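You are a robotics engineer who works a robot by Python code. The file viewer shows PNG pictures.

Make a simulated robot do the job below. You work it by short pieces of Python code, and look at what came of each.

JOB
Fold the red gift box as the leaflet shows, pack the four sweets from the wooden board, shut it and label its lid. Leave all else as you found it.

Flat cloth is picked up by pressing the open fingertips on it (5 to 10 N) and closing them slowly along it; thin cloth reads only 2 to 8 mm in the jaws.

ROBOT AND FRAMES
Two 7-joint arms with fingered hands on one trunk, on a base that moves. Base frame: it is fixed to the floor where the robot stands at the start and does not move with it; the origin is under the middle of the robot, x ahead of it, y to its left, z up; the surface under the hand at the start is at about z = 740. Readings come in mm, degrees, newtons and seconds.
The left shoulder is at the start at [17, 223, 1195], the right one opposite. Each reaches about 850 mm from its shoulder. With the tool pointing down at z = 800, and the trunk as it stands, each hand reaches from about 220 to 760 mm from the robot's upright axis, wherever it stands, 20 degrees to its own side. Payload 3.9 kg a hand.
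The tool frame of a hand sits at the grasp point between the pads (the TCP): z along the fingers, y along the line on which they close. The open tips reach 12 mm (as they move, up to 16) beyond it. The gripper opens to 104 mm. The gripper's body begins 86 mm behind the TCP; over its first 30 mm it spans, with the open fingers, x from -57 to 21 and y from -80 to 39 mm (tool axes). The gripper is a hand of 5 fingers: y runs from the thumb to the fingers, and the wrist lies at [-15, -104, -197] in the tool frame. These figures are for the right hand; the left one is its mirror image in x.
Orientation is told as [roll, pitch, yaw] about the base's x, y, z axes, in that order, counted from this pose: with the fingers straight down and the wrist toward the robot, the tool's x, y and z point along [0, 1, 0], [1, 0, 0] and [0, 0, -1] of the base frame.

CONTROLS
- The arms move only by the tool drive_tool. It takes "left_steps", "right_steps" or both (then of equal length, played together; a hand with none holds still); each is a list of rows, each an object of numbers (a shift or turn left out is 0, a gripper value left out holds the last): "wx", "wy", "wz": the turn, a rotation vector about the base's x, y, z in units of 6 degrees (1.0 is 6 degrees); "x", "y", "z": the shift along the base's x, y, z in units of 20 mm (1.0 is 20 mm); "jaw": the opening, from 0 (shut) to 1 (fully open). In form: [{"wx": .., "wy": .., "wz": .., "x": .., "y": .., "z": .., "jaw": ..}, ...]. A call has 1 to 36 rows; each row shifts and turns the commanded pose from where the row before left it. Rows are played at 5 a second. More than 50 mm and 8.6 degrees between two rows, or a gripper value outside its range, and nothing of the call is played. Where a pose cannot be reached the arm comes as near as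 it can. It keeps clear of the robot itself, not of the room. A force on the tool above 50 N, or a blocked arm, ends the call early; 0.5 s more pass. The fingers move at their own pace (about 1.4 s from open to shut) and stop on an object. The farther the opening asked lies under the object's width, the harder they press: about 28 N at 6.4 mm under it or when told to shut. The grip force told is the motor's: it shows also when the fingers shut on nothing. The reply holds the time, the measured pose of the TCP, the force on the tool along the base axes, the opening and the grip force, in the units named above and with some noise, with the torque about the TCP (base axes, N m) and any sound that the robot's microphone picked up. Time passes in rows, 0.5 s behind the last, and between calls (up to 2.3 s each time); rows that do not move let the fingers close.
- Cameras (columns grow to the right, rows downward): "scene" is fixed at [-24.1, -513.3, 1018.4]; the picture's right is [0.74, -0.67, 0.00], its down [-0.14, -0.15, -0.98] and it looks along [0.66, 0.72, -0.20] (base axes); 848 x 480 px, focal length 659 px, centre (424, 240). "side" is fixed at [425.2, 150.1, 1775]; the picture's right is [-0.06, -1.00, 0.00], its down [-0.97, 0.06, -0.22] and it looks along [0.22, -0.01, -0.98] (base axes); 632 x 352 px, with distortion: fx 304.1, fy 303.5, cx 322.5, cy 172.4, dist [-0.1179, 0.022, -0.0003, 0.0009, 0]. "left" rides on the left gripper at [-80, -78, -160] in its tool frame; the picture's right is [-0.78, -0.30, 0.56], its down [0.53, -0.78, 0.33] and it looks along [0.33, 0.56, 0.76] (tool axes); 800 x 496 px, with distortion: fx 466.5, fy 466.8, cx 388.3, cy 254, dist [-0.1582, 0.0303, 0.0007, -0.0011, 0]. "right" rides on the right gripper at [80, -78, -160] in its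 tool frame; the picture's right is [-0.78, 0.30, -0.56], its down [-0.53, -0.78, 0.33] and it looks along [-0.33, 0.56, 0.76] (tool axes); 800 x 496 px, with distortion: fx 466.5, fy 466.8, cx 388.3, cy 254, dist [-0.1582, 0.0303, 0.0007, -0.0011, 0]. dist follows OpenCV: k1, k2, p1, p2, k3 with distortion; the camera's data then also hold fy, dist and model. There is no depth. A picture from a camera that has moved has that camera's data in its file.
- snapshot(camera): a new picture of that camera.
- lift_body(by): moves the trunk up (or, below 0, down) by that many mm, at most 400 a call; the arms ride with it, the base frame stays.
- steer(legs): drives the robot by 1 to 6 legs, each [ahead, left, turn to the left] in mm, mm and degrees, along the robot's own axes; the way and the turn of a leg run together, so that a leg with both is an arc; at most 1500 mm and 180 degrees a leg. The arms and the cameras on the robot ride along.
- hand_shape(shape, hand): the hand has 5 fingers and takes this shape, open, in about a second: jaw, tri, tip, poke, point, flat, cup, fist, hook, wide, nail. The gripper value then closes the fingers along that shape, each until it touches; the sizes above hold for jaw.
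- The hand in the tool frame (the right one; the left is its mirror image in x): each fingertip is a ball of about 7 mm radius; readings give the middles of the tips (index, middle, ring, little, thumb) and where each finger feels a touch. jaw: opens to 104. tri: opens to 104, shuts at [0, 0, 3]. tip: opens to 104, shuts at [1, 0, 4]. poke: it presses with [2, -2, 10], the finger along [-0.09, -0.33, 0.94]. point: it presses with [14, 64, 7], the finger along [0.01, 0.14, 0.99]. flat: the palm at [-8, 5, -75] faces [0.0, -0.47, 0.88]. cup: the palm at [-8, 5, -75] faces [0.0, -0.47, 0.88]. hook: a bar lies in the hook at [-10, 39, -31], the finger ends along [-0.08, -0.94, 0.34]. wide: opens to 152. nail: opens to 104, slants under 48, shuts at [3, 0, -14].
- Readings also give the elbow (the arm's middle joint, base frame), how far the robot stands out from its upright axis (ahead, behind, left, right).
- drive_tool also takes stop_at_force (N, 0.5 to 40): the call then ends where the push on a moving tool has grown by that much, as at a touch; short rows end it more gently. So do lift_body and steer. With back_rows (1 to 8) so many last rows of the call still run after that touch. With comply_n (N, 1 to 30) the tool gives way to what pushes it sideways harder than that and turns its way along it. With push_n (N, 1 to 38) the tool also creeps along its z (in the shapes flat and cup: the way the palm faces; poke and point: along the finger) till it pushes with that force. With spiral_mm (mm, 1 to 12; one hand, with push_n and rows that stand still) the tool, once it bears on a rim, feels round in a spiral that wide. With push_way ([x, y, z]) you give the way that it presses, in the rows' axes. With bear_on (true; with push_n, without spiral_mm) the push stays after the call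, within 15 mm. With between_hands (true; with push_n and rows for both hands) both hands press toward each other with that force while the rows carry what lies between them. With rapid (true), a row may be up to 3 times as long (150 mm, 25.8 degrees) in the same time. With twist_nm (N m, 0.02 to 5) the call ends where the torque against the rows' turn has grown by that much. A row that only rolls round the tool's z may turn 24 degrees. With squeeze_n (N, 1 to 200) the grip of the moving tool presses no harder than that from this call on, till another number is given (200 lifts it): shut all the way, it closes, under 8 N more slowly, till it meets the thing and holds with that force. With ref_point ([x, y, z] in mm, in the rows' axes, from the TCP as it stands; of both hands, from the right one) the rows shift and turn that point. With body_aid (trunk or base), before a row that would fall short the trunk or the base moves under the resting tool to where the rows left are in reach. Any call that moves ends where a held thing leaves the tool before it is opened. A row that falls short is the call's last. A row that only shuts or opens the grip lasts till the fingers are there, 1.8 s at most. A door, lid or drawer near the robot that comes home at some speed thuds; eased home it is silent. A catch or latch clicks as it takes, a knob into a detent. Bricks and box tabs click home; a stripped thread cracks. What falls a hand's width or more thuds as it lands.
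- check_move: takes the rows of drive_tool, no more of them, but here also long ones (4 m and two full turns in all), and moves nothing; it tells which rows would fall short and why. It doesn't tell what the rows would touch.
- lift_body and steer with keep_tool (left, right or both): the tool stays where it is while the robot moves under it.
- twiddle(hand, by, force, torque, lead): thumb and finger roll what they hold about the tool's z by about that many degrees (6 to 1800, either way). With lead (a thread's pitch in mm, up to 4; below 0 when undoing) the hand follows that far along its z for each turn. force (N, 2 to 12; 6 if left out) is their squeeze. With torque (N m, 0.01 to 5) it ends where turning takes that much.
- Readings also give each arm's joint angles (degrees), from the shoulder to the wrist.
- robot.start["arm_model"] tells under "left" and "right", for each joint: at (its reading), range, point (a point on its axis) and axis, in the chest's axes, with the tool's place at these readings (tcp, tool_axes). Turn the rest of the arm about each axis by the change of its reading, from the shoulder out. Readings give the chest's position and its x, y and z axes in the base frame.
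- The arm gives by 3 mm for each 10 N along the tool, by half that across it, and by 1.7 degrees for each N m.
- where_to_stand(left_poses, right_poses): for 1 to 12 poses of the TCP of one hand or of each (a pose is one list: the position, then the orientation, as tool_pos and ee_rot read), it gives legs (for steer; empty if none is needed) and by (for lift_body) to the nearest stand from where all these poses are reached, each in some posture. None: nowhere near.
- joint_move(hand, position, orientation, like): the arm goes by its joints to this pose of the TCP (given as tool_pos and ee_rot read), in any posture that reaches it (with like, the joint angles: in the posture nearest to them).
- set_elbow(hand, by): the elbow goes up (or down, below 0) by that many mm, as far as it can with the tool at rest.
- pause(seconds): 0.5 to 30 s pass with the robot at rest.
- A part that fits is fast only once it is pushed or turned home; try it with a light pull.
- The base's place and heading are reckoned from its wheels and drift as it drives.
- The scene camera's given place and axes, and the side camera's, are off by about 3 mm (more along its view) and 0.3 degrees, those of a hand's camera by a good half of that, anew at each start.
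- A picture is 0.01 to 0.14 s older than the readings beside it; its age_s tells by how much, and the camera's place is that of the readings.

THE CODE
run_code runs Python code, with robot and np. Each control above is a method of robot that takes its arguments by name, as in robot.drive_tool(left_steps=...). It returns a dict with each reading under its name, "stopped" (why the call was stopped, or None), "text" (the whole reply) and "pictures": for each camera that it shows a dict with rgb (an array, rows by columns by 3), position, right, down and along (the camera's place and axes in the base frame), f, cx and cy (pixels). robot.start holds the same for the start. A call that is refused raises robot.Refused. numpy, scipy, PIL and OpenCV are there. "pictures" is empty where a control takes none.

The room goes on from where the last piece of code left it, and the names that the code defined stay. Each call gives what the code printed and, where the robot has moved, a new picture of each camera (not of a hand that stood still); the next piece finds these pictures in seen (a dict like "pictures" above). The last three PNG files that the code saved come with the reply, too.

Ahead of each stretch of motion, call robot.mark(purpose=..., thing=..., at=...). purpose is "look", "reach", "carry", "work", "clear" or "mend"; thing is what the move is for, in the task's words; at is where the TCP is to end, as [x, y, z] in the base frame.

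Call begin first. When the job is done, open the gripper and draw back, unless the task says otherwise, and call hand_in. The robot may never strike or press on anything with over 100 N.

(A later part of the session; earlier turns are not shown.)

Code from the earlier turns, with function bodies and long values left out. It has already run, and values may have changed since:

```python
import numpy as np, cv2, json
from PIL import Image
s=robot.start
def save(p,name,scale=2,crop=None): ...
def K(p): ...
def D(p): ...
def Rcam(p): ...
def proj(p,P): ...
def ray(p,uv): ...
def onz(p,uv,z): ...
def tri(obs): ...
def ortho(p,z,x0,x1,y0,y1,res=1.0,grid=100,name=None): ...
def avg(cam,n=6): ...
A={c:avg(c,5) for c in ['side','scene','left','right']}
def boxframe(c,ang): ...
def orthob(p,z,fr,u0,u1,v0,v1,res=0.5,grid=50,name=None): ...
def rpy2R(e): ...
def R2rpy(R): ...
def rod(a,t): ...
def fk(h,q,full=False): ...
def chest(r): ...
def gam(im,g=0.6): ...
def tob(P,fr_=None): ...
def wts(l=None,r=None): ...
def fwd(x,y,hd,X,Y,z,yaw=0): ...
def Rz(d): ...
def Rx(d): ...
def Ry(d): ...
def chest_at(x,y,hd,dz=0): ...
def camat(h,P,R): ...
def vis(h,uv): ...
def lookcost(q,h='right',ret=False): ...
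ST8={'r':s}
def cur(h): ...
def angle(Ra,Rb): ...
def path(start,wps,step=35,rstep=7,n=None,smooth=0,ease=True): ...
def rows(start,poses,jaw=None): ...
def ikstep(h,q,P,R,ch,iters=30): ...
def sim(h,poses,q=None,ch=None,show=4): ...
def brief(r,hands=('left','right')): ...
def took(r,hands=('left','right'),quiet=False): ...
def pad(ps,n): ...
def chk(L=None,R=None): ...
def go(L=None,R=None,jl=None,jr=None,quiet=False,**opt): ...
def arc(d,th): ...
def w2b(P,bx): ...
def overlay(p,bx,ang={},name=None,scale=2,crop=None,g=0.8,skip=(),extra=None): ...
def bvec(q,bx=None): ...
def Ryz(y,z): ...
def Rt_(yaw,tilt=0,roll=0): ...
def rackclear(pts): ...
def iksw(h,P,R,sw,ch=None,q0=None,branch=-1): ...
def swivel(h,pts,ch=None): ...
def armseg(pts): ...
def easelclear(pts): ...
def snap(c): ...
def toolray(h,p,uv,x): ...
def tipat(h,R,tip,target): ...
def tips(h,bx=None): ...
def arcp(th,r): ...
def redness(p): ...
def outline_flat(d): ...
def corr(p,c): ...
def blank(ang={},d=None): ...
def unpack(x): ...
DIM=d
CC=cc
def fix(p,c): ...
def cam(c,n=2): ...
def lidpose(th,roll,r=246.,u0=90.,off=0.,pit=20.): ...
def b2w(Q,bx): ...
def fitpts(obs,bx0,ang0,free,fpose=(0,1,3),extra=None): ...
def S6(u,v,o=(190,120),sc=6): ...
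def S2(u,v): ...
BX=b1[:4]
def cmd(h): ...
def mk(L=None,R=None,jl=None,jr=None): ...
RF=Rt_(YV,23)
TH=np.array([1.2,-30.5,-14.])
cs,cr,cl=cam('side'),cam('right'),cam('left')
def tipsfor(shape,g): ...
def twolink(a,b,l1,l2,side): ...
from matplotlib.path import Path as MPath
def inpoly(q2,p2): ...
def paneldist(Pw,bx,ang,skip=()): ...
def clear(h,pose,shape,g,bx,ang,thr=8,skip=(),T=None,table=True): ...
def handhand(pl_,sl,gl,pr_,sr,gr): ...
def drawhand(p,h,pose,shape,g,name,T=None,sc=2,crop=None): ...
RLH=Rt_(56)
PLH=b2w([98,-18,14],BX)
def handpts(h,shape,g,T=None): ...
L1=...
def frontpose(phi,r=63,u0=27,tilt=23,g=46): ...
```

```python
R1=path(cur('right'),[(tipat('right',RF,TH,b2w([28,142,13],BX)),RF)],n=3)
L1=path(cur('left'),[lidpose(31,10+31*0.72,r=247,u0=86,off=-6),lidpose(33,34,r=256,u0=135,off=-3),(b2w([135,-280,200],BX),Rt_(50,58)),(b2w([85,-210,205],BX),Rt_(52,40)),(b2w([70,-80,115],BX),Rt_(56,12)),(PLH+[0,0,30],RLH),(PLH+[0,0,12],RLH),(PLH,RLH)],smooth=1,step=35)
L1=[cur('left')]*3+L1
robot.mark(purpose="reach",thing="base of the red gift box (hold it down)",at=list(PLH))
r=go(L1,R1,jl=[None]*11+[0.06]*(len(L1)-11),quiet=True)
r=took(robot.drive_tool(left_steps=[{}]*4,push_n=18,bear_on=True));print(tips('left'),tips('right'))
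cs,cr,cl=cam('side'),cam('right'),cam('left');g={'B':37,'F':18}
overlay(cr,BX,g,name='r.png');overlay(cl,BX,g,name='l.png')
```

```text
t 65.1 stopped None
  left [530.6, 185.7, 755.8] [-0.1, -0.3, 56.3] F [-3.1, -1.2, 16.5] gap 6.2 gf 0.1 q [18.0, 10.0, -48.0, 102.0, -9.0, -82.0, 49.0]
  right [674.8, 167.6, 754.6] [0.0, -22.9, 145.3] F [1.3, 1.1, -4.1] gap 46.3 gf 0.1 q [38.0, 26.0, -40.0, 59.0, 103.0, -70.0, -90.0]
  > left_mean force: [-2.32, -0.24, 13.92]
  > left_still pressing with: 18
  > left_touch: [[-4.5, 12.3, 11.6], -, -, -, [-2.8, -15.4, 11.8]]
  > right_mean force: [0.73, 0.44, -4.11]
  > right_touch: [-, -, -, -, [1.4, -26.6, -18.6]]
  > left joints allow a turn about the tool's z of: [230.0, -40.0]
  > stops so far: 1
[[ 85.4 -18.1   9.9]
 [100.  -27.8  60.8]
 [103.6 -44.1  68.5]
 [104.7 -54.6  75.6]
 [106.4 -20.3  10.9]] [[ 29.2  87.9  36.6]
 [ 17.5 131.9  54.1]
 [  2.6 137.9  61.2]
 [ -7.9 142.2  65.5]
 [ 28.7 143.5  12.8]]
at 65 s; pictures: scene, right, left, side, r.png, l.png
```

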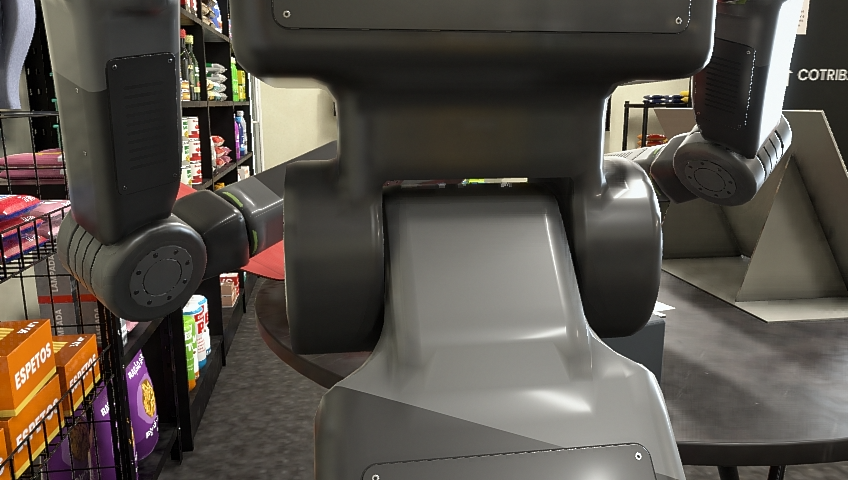

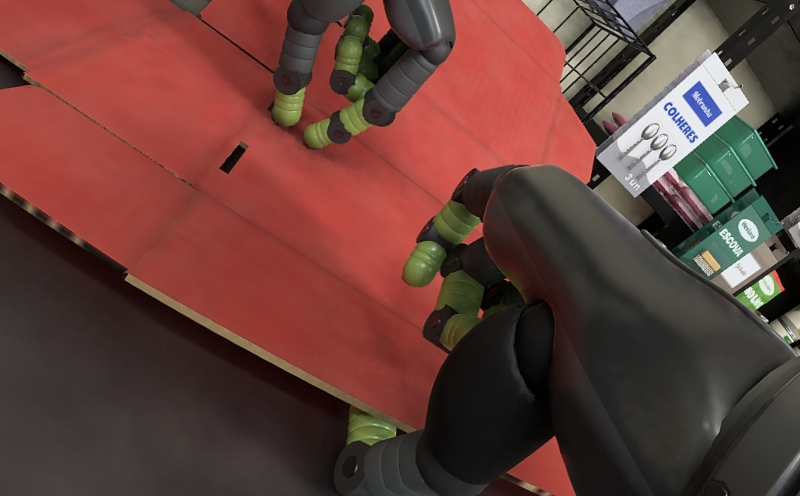

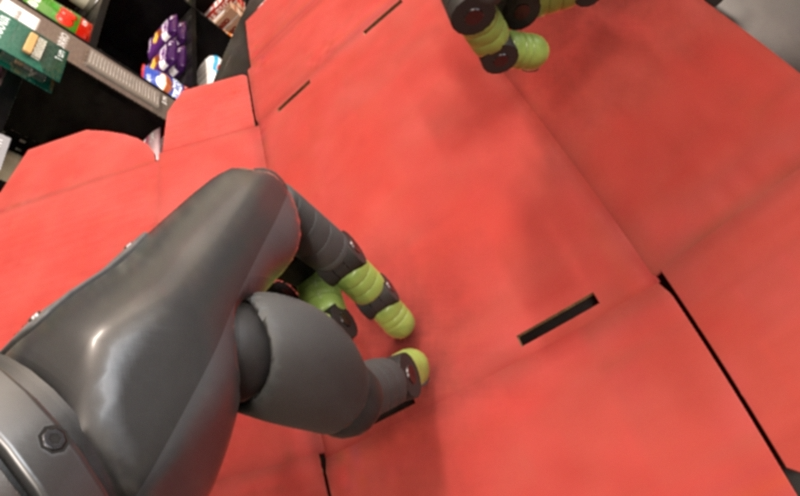

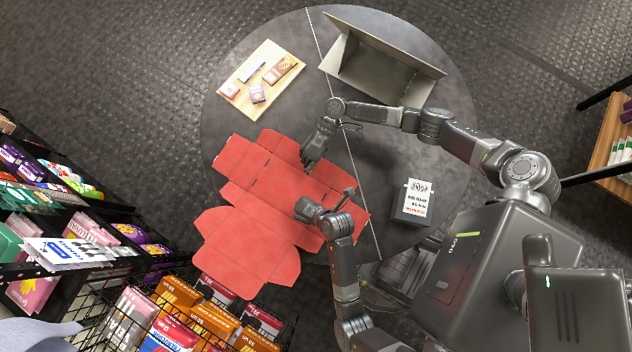

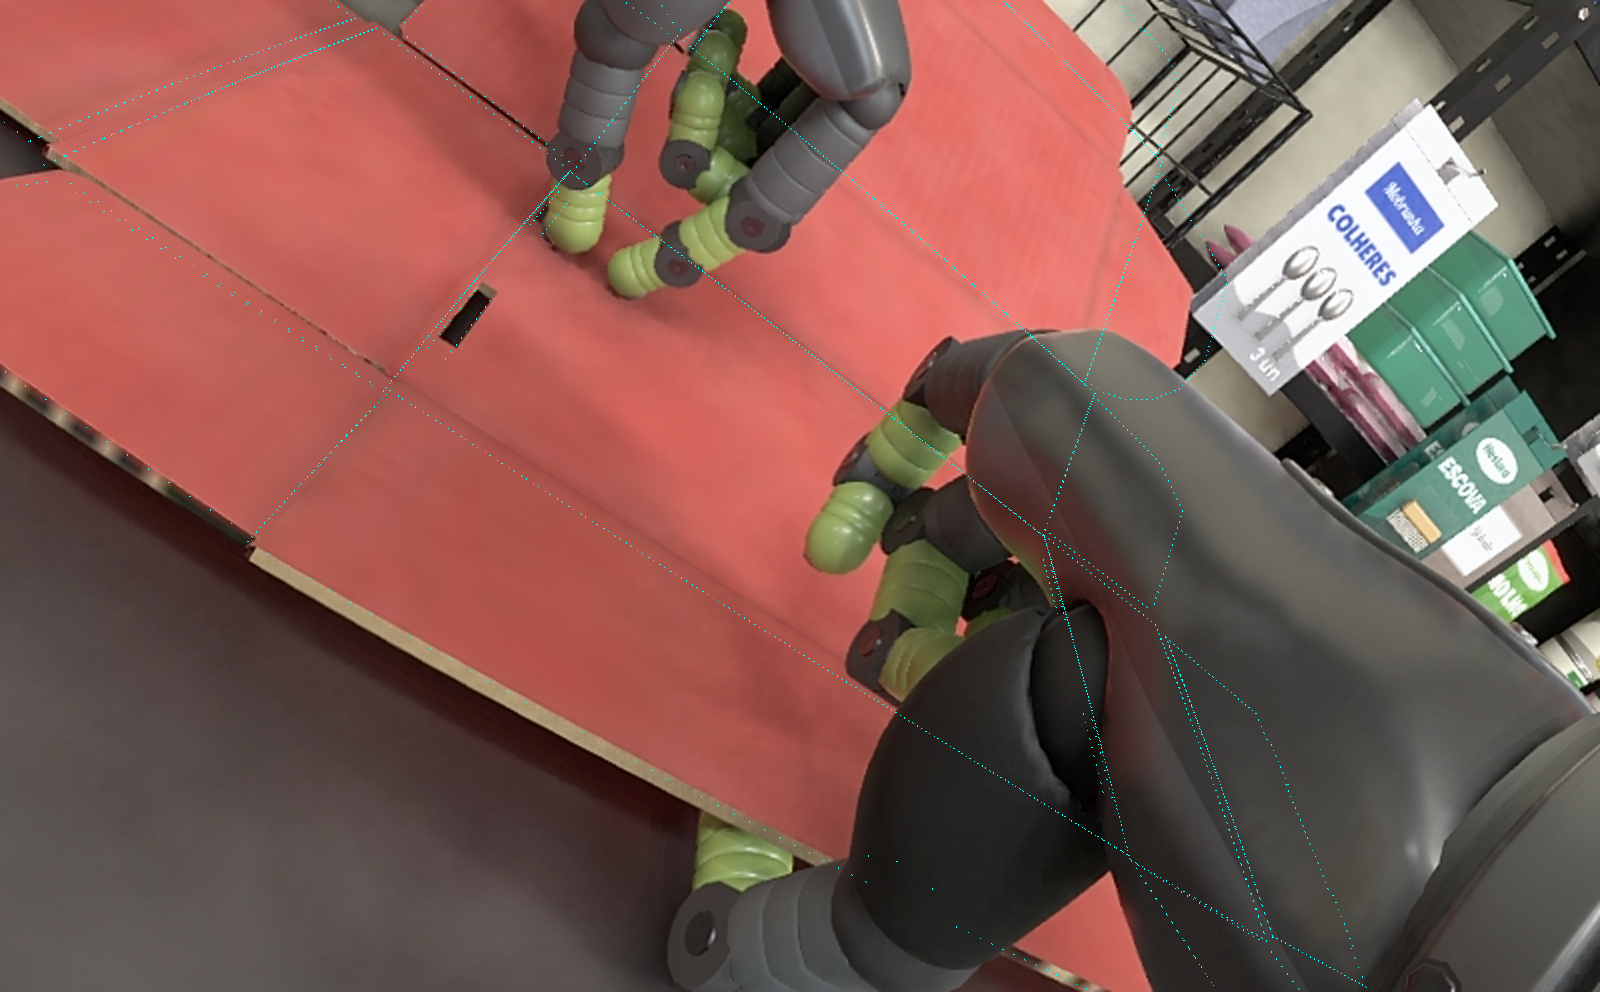

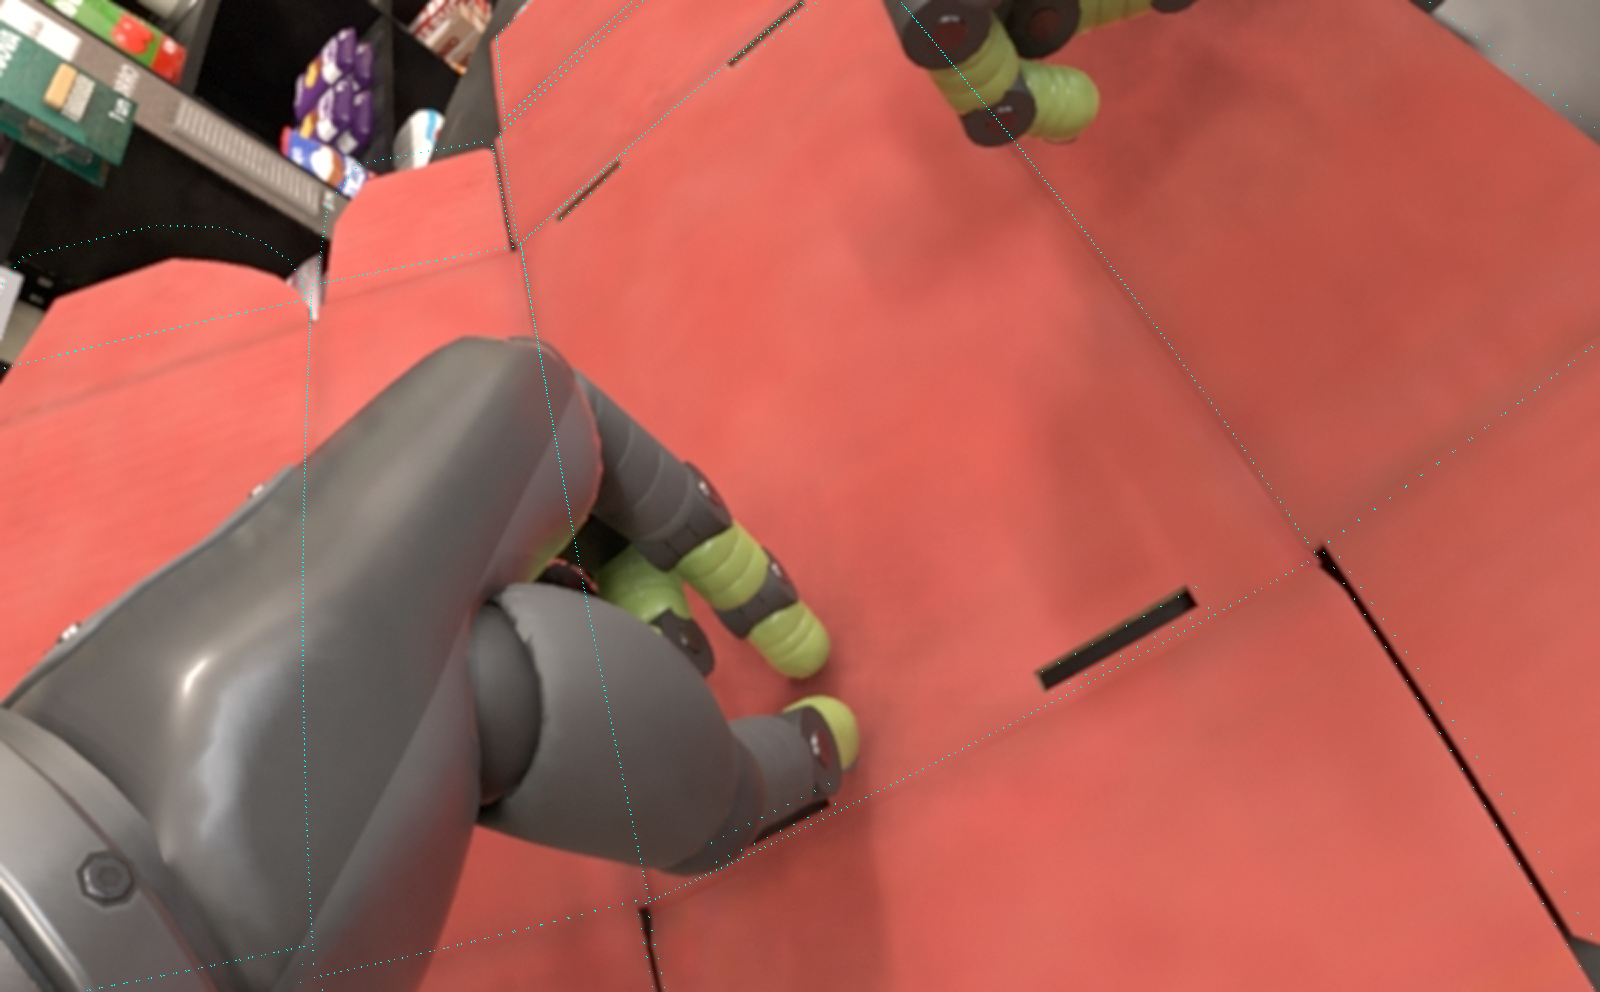

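```python
def fp(phi): return frontpose(phi,tilt=float(np.interp(phi,[20,60,100,140],[23,12,12,22])))
robot.mark(purpose="work",thing="front wall of the red gift box",at=list(fp(150)[0]))
R1=[fp(p_) for p_ in [24,32,42,53,64,75,85,90]]
r=go(None,R1+[R1[-1]]*3);print(r['right_moment'],tips('right')[[0,4]])
F=np.array(r['right_mean force']);print('force u,v,w',w2b(F+b2w([0,0,0],BX),BX).round(2))
R1=[fp(p_) for p_ in [96,106,117,128,138,146,150]]
r=go(None,R1+[R1[-1]]*4);F=np.array(r['right_mean force']);print('force u,v,w',w2b(F+b2w([0,0,0],BX),BX).round(2),tips('right')[[0,4]])
cs,cr,cl=cam('side'),cam('right'),cam('left');g={'B':33,'F':150}
overlay(cr,BX,g,name='r.png');overlay(cl,BX,g,name='l.png')
```

```text
t 67.7 stopped None
  right [631.7, 201.3, 797.5] [-0.1, -12.3, 144.8] F [3.1, -1.6, -3.2] gap 45.8 gf 0.0 q [45.0, 25.0, -49.0, 72.0, 90.0, -65.0, -67.0]
  > left_mean force: [-1.1, 4.38, 16.16]
  > left_still pressing with: 18
  > left_touch: [[-4.1, 5.4, 8.6], -, -, -, -]
  > right_mean force: [2.68, -2.12, -2.43]
  > right_touch: [-, -, -, -, [2.1, -23.9, -14.2]]
  > right joints allow a turn about the tool's z of: [170.0, -110.0]
  > stops so far: 1
[0.07, 0.05, 0.0] [[26.1 29.1 75. ]
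 [26.3 88.5 62.9]]
force u,v,w [ 0.2   3.41 -2.43]
t 70.1 stopped stopped in row 10 (left hand): the held thing left the tool; the commanded pose is now the measured one
  right [589.0, 232.7, 786.5] [-0.2, -21.2, 145.1] F [3.8, -4.4, 3.3] gap 45.6 gf 0.0 q [42.0, 18.0, -46.0, 65.0, 94.0, -62.0, -75.0]
  > left_mean force: [-2.35, 6.19, 17.24]
  > left_still pressing with: 18
  > left_touch: [[-4.3, 9.0, 10.9], -, -, -, [-2.8, -9.2, 11.1]]
  > right_mean force: [8.18, -9.19, 9.46]
  > right_touch: [-, -, -, -, [-1.9, -24.7, -6.7]]
  > right joints allow a turn about the tool's z of: [140.0, -60.0]
  > stops so far: 1
  > stopped in row 10 (left hand): the held thing left the tool; the commanded pose is now the measured one
force u,v,w [ 2.84 11.97  9.46] [[ 25.  -20.5  67.8]
 [ 24.9  36.3  46.6]]
at 70 s; pictures: scene, right, side, r.png, l.png
```

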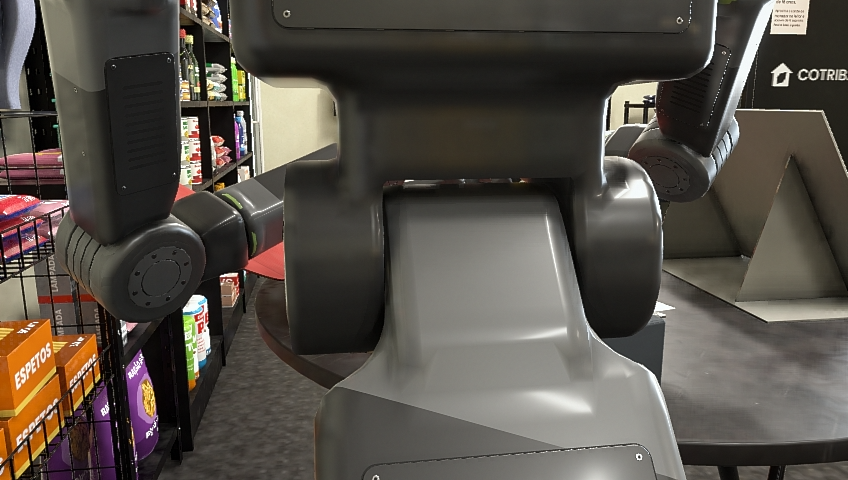

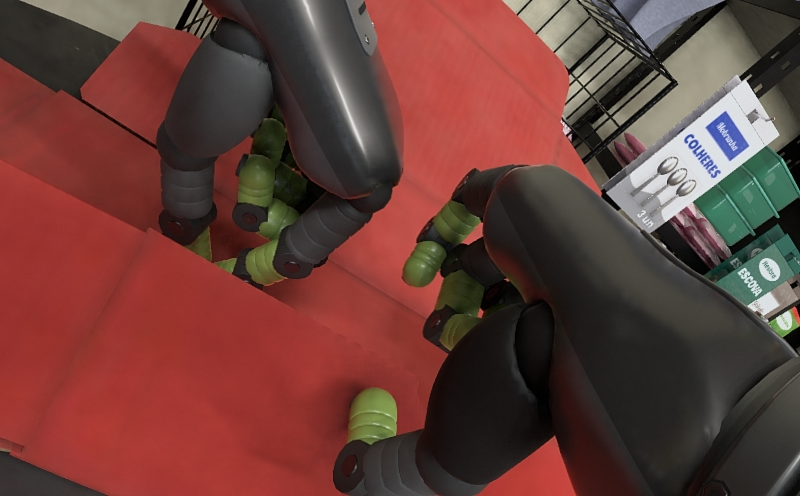

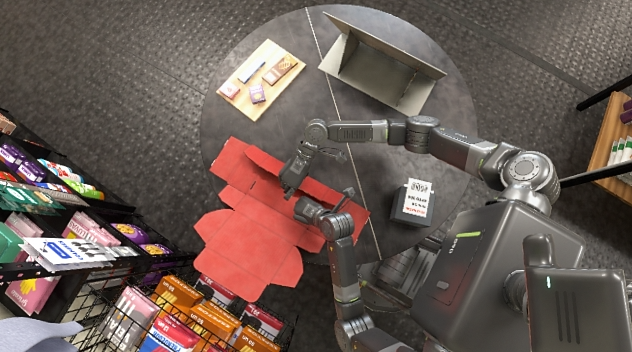

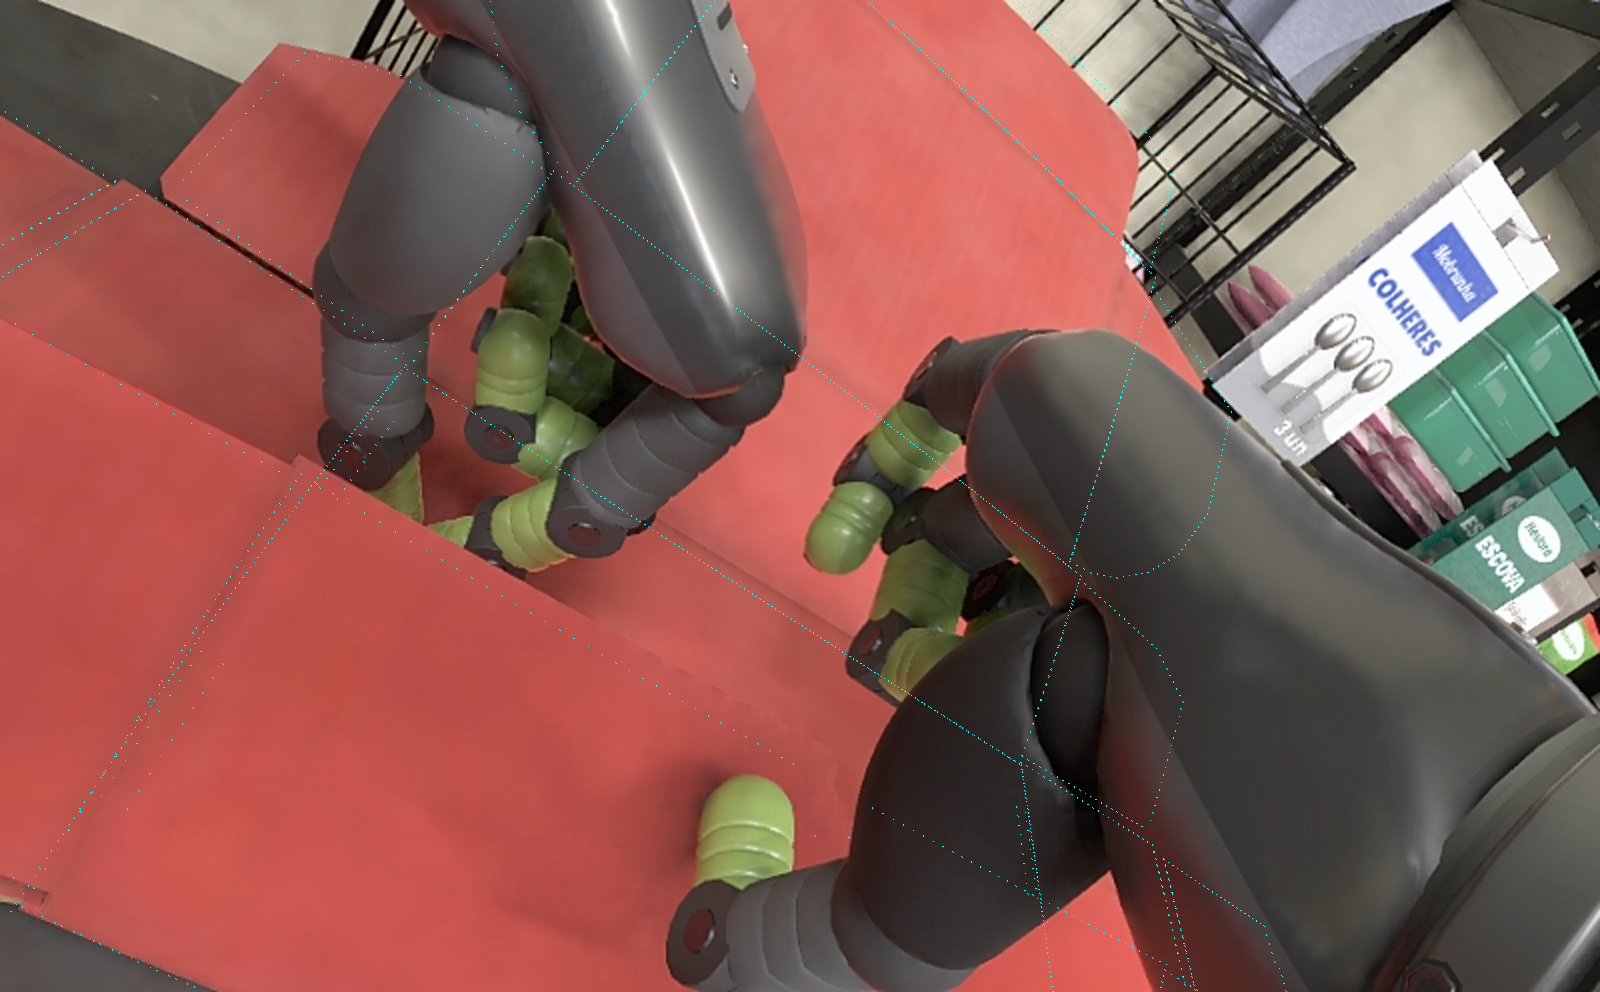

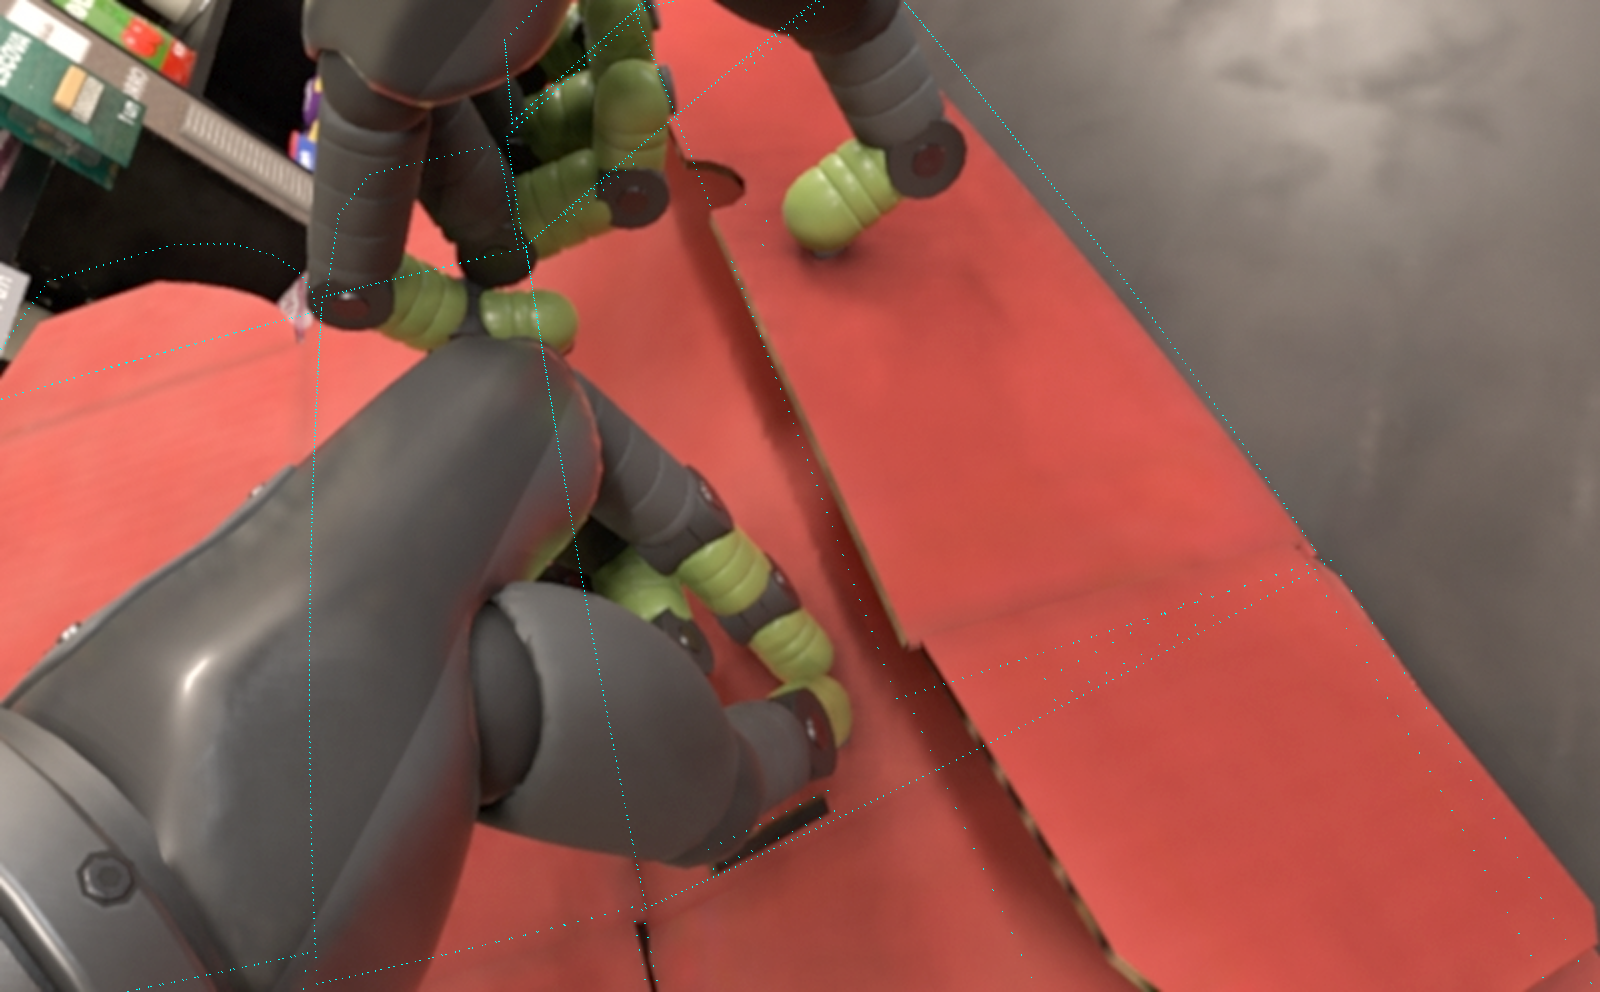

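```python
robot.mark(purpose="clear",thing="front wall of the red gift box",at=list(fp(80)[0]+[0,0,45]))
R1=[fp(p_) for p_ in [136,124,110,96,84]]+[(fp(78)[0]+[0,0,18],fp(78)[1]),(fp(78)[0]+[0,0,38],fp(78)[1]),(fp(78)[0]+[0,0,45],fp(78)[1])]
r=go(None,R1)
cs,cr,cl=cam('side'),cam('right'),cam('left');g={'B':30,'F':85}
overlay(cr,BX,g,name='r.png');overlay(cl,BX,g,name='l.png');overlay(cs,BX,g,name='a.png',scale=6,crop=(190,120,390,320))
```

```text
t 72.3 stopped None
  right [642.6, 191.3, 839.7] [0.3, -12.3, 144.9] F [0.0, 0.3, 1.2] gap 46.0 gf 0.1 q [46.0, 28.0, -47.0, 78.0, 90.0, -69.0, -62.0]
  > left_still pressing with: 18
  > left_touch: [[-2.7, 16.6, 12.4], -, -, -, [-2.9, -17.4, 13.4]]
  > right joints allow a turn about the tool's z of: [150.0, -120.0]
  > stops so far: 1
at 72 s; pictures: scene, right, side, r.png, l.png, a.png
```

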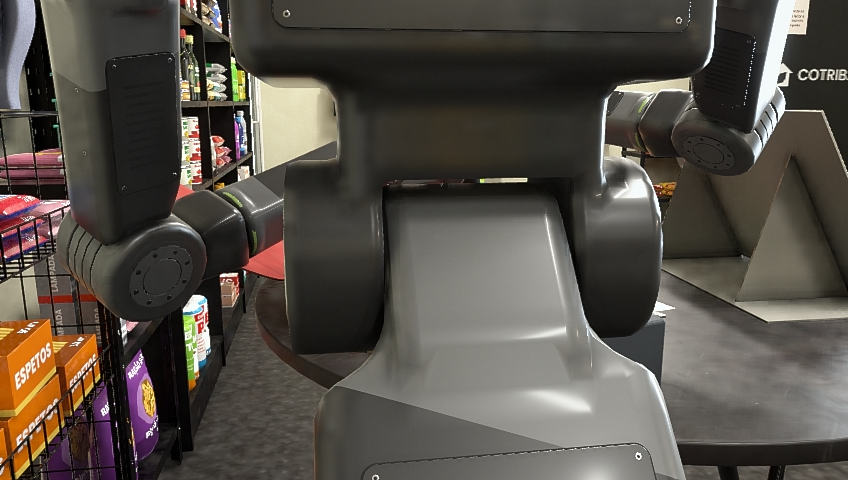

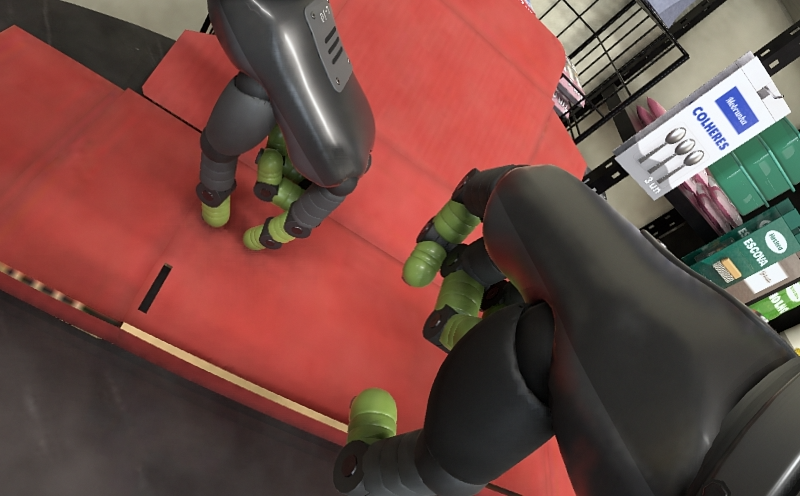

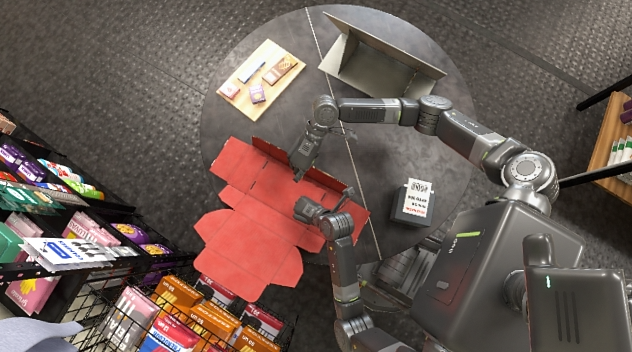

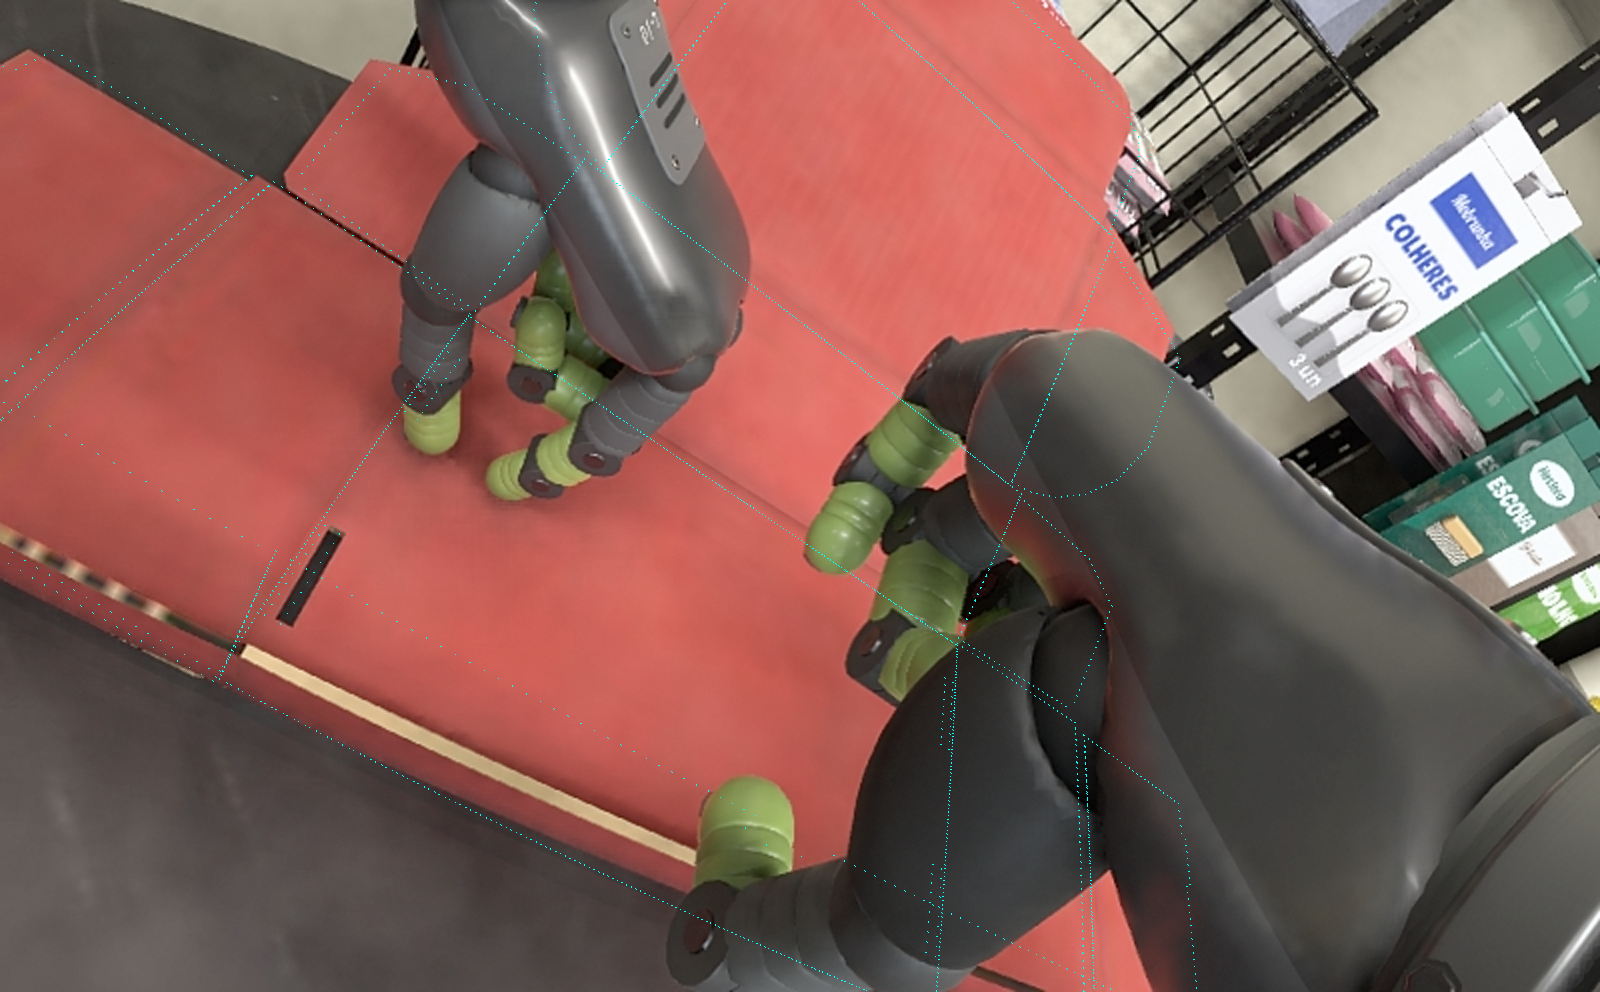

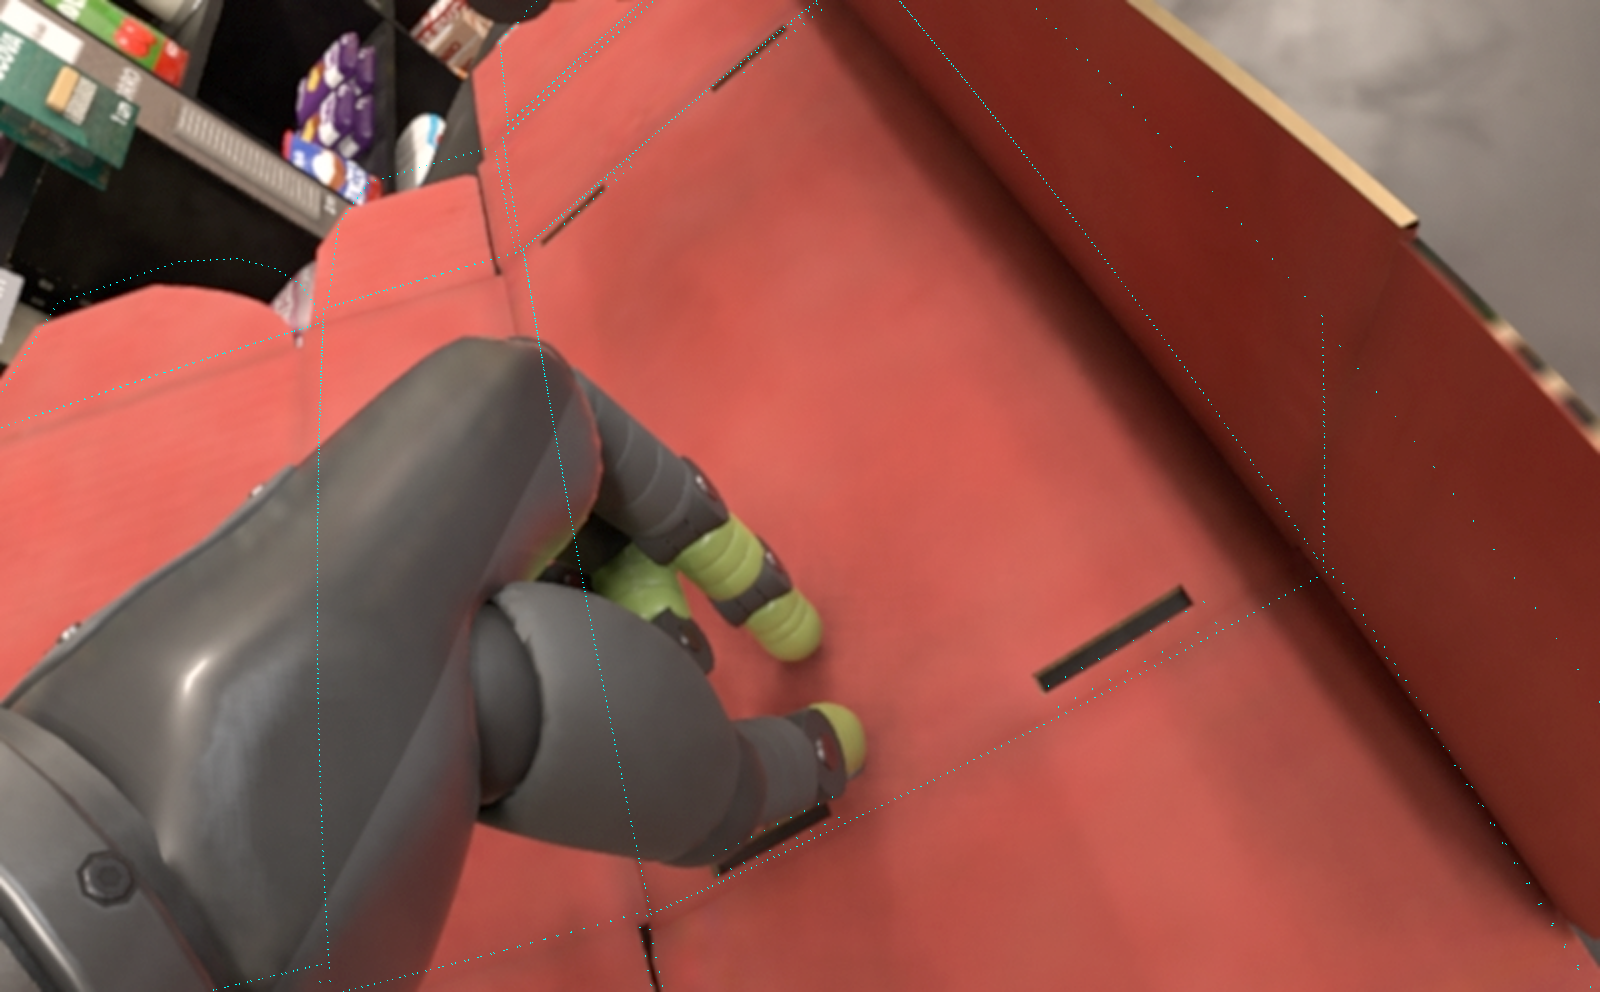

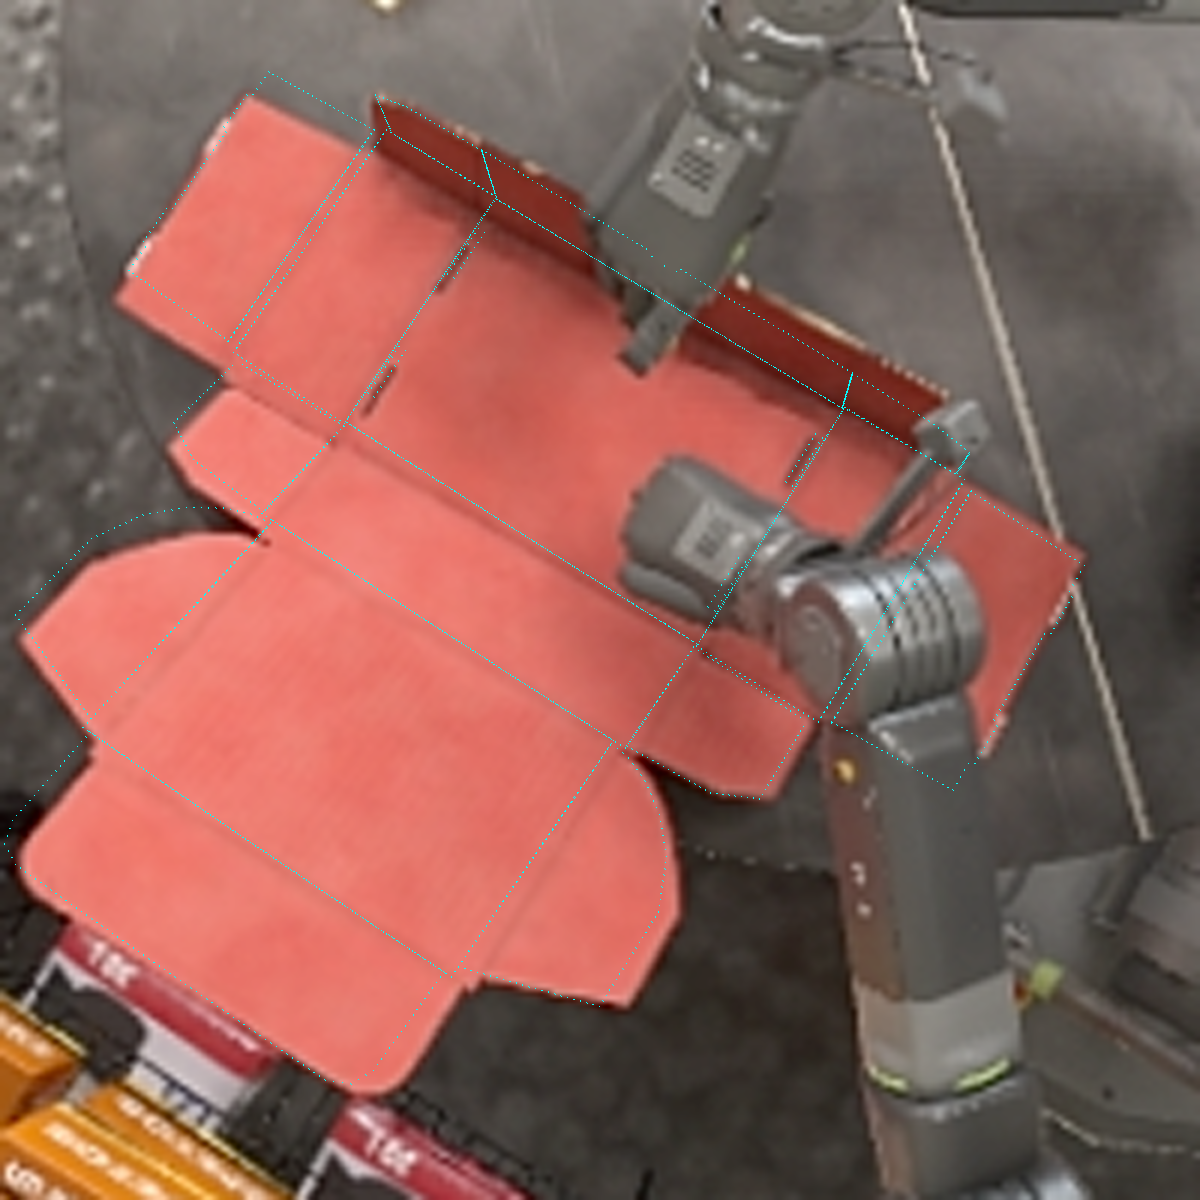

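```python
obs=[(cs,'Wm',2,S6(20,636)),(cs,'Wp',2,S6(629,1007)),(cs,'Im',11,S6(115,298)),(cs,'Ip',2,S6(1085,558)),(cs,'Im',2,S6(248,96)),(cs,'eBm',3,S6(167,452)),(cs,'eBp',3,S6(775,799)),(cs,'eFm',3,S6(373,98)),
 (cr,'slotp1',3,S2(291,628)),(cr,'slotp1',0,S2(342,534)),(cr,'F',2,S2(245,645)),(cr,'Ip',11,S2(29,50)),(cr,'eBp',3,S2(372,60)),
 (cl,'F',2,S2(1408,228)),(cl,'slotp1',2,S2(1192,602)),(cl,'slotp1',1,S2(1046,691)),(cl,'slotm-1',3,S2(544,245)),(cl,'slotm1',0,S2(714,92)),(cl,'Im',11,S2(472,72))]
b1,a1=fitpts(obs,BX,{'B':30,'L':0,'F':70},['B','L','F'],fpose=(0,1,3))
BX=b1[:4]
for i in range(3):
    r=robot.snapshot(camera='left')
print(ST8['r']['time'])
```

```text
pose [596.  257.4 742.2 -32.2   0.    0. ] {'B': 31.2, 'L': 4.4, 'F': 73.3} res [0.9 0.6 0.5 1.3 0.6 0.5 0.7 1.3 1.5 2.2 6.9 1.8 0.5 3.4 5.8 4.6 1.7 0.3
 1.1]
72.3
at 72 s; pictures: none, as the robot has not moved
```

```python
YV=BX[3]+180;YU=BX[3]+90     # world yaw of -v and of -u
G0={'B':31,'L':4,'F':73}
FT=np.array([[12,100,-24],[-9,106,-20],[-30,101,-23],[-50,86,-36],[42,10,-45]],float)   # guess for flat, right hand
_hp=handpts
def handpts(h,shape,g,T=None):
    if shape!='flat': return _hp(h,shape,g,T)
    P,Rr,N=_hp('right','jaw',104);k=np.isin(N,['wrist','flange','cam','palm']);P,Rr,N=list(P[k]),list(Rr[k]),list(N[k])
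    for i,M in enumerate([(10,32,-72),(-9,35,-72),(-28,32,-72),(-46,24,-78),(12,-25,-98)]):
        for f in np.linspace(0,1,12): P.append(np.array(M)+(FT[i]-M)*f);Rr.append((10 if i<4 else 16)*(1-f)+7.3*f);N.append('f%d'%i if i<4 else 'th')
    P=np.array(P)
    if h=='left': P[:,0]*=-1
    return P,np.array(Rr),np.array(N)
def flatpose(th,u0=88,r=112,gap=0,yaw=30,tilt=28):
    t=np.radians(th);rho=np.array([0,-np.cos(t),np.sin(t)]);n=np.array([0,np.sin(t),np.cos(t)]);R=Rt_(YU-yaw,tilt)
    return tipat('left',R,FT[0]*[-1,1,1],b2w(np.array([u0,-DIM['b'],-1])+rho*r-n*(9+gap),BX)),R
RH=(b2w([255,20,13],BX),Rt_(YV))
for th in [31,50,70,90,110,125,142]:
    p_=flatpose(th);g={'B':th,'L':0,'F':73}
    print(th,clear('left',p_,'flat',0,BX,g),'|',clear('right',RH,'jaw',70,BX,g,skip=('Ip',),table=False),handhand(p_,'flat',0,RH,'jaw',70))
pre=flatpose(31,gap=10);pre=(pre[0]-125*(Rz(YU-30)@[1,0,0]),pre[1])
L1=path(cur('left'),[(b2w([105,-30,70],BX),Rt_(56,3)),(b2w([215,-150,150],BX),Rt_(50,15)),(pre[0]+[0,0,100],pre[1]),pre],smooth=2,step=38)
for i,p_ in enumerate(L1): print(i,w2b(p_[0],BX).round(),clear('left',p_,'tip' if i<6 else 'flat',30,BX,G0)[:3])
L2=path(pre,[flatpose(31,gap=10)],n=5)+[flatpose(th) for th in range(35,143,12)]
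o=sim('left',L1+L2,show=2);print([round(rackclear(x[3])) for x in o]);chk(L1+L2)
```

```text
31 [(2, 'f0', 'L'), (3, 'palm', 'Wp'), (5, 'f0', 'Wp')] | [] (151, 'th', 'f3')
50 [(1, 'f0', 'L')] | [] (124, 'th', 'f3')
70 [(1, 'f0', 'L')] | [] (93, 'th', 'f3')
90 [(1, 'f0', 'L')] | [] (59, 'th', 'f3')
110 [(0, 'f0', 'L')] | [] (27, 'th', 'f3')
125 [(0, 'f0', 'L'), (7, 'th', 'eBp')] | [] (10, 'th', 'f3')
142 [(0, 'f0', 'L'), (4, 'th', 'eBp')] | [] (-9, 'th', 'f3')
0 [100. -23.  36.] []
1 [110. -35.  61.] []
2 [126. -53.  82.] []
3 [147. -76. 100.] []
4 [ 169. -100.  116.] []
5 [ 190. -124.  131.] []
6 [ 208. -150.  137.] []
7 [ 222. -179.  132.] []
8 [ 232. -210.  118.] []
9 [ 241. -241.  101.] []
10 [ 249. -268.   82.] []
11 [ 254. -287.   58.] [(3, 'f1', 'Wp')]
12 [ 257. -294.   27.] []
13 [ 257. -296.   -3.] []
14 [ 257. -296.  -28.] []
left 0 [ 18.  11. -47. 107.  -9. -84.  48.] err 0 0 elbow [160.  76. 889.]
left 2 [ 15.  17. -46. 121.  -9. -90.  47.] err 0 0 elbow [124.  80. 891.]
left 4 [  8.  27. -44. 137. -10. -89.  47.] err 0 0 elbow [ 54.  79. 903.]
left 6 [ -3.  43. -40. 144. -11. -80.  52.] err 39 5 elbow [-39.  76. 947.]
left 8 [-28.  69. -25. 144. -22. -47.  73.] err 26 3 elbow [-137.   91. 1080.]
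left 10 [-65.  76.   4. 133. -69. -25. 118.] err 0 0 elbow [-159.   84. 1148.]
left 12 [ -51.   73.  -12.  118. -105.  -24.  150.] err 0 0 elbow [-157.   76. 1120.]
left 14 [ -37.   65.  -26.  107. -119.  -24.  160.] err 0 0 elbow [-146.   62. 1072.]
left 16 [ -29.   59.  -25.  107. -118.  -14.  157.] err 0 0 elbow [-131.   54. 1037.]
left 18 [ -20.   49.  -23.  105. -118.   -0.  153.] err 0 0 elbow [-96.  43. 984.]
left 20 [ -20.   42.  -15.  108. -122.    9.  152.] err 0 0 elbow [-79.  18. 959.]
left 22 [ -23.   31.   -7.  116. -132.   23.  154.] err 0 0 elbow [-50. -28. 930.]
left 24 [ -21.   21.   -7.  121. -142.   31.  156.] err 0 0 elbow [-10. -60. 905.]
left 26 [ -20.   12.  -11.  121. -151.   35.  156.] err 0 0 elbow [ 33. -87. 890.]
left 28 [ -20.    4.  -14.  116. -157.   33.  153.] err 0 0 elbow [  69. -111.  884.]
[265, 257, 245, 233, 226, 227, 230, 222, 217, 211, 198, 183, 180, 179, 179, 173, 166, 165, 166, 168, 178, 193, 210, 230, 252, 275, 298, 319, 339]
check: left hand would fall short: row 7, 8, 9 (row 7: joint 4 at its end (1 is at the shoulder); short by 33.0 mm and 3.0 degrees; another posture of the arm reaches the last pose; with body_aid the robot looks for a place from which the rows are in reach)
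left fingertips at the last pose, as now bent (base frame): [[475.0, 170.0, 762.0], [436.0, 159.0, 800.0], [422.0, 170.0, 805.0], [413.0, 177.0, 811.0], [453.0, 158.0, 750.0]]
at 72 s; pictures: scene, side
```

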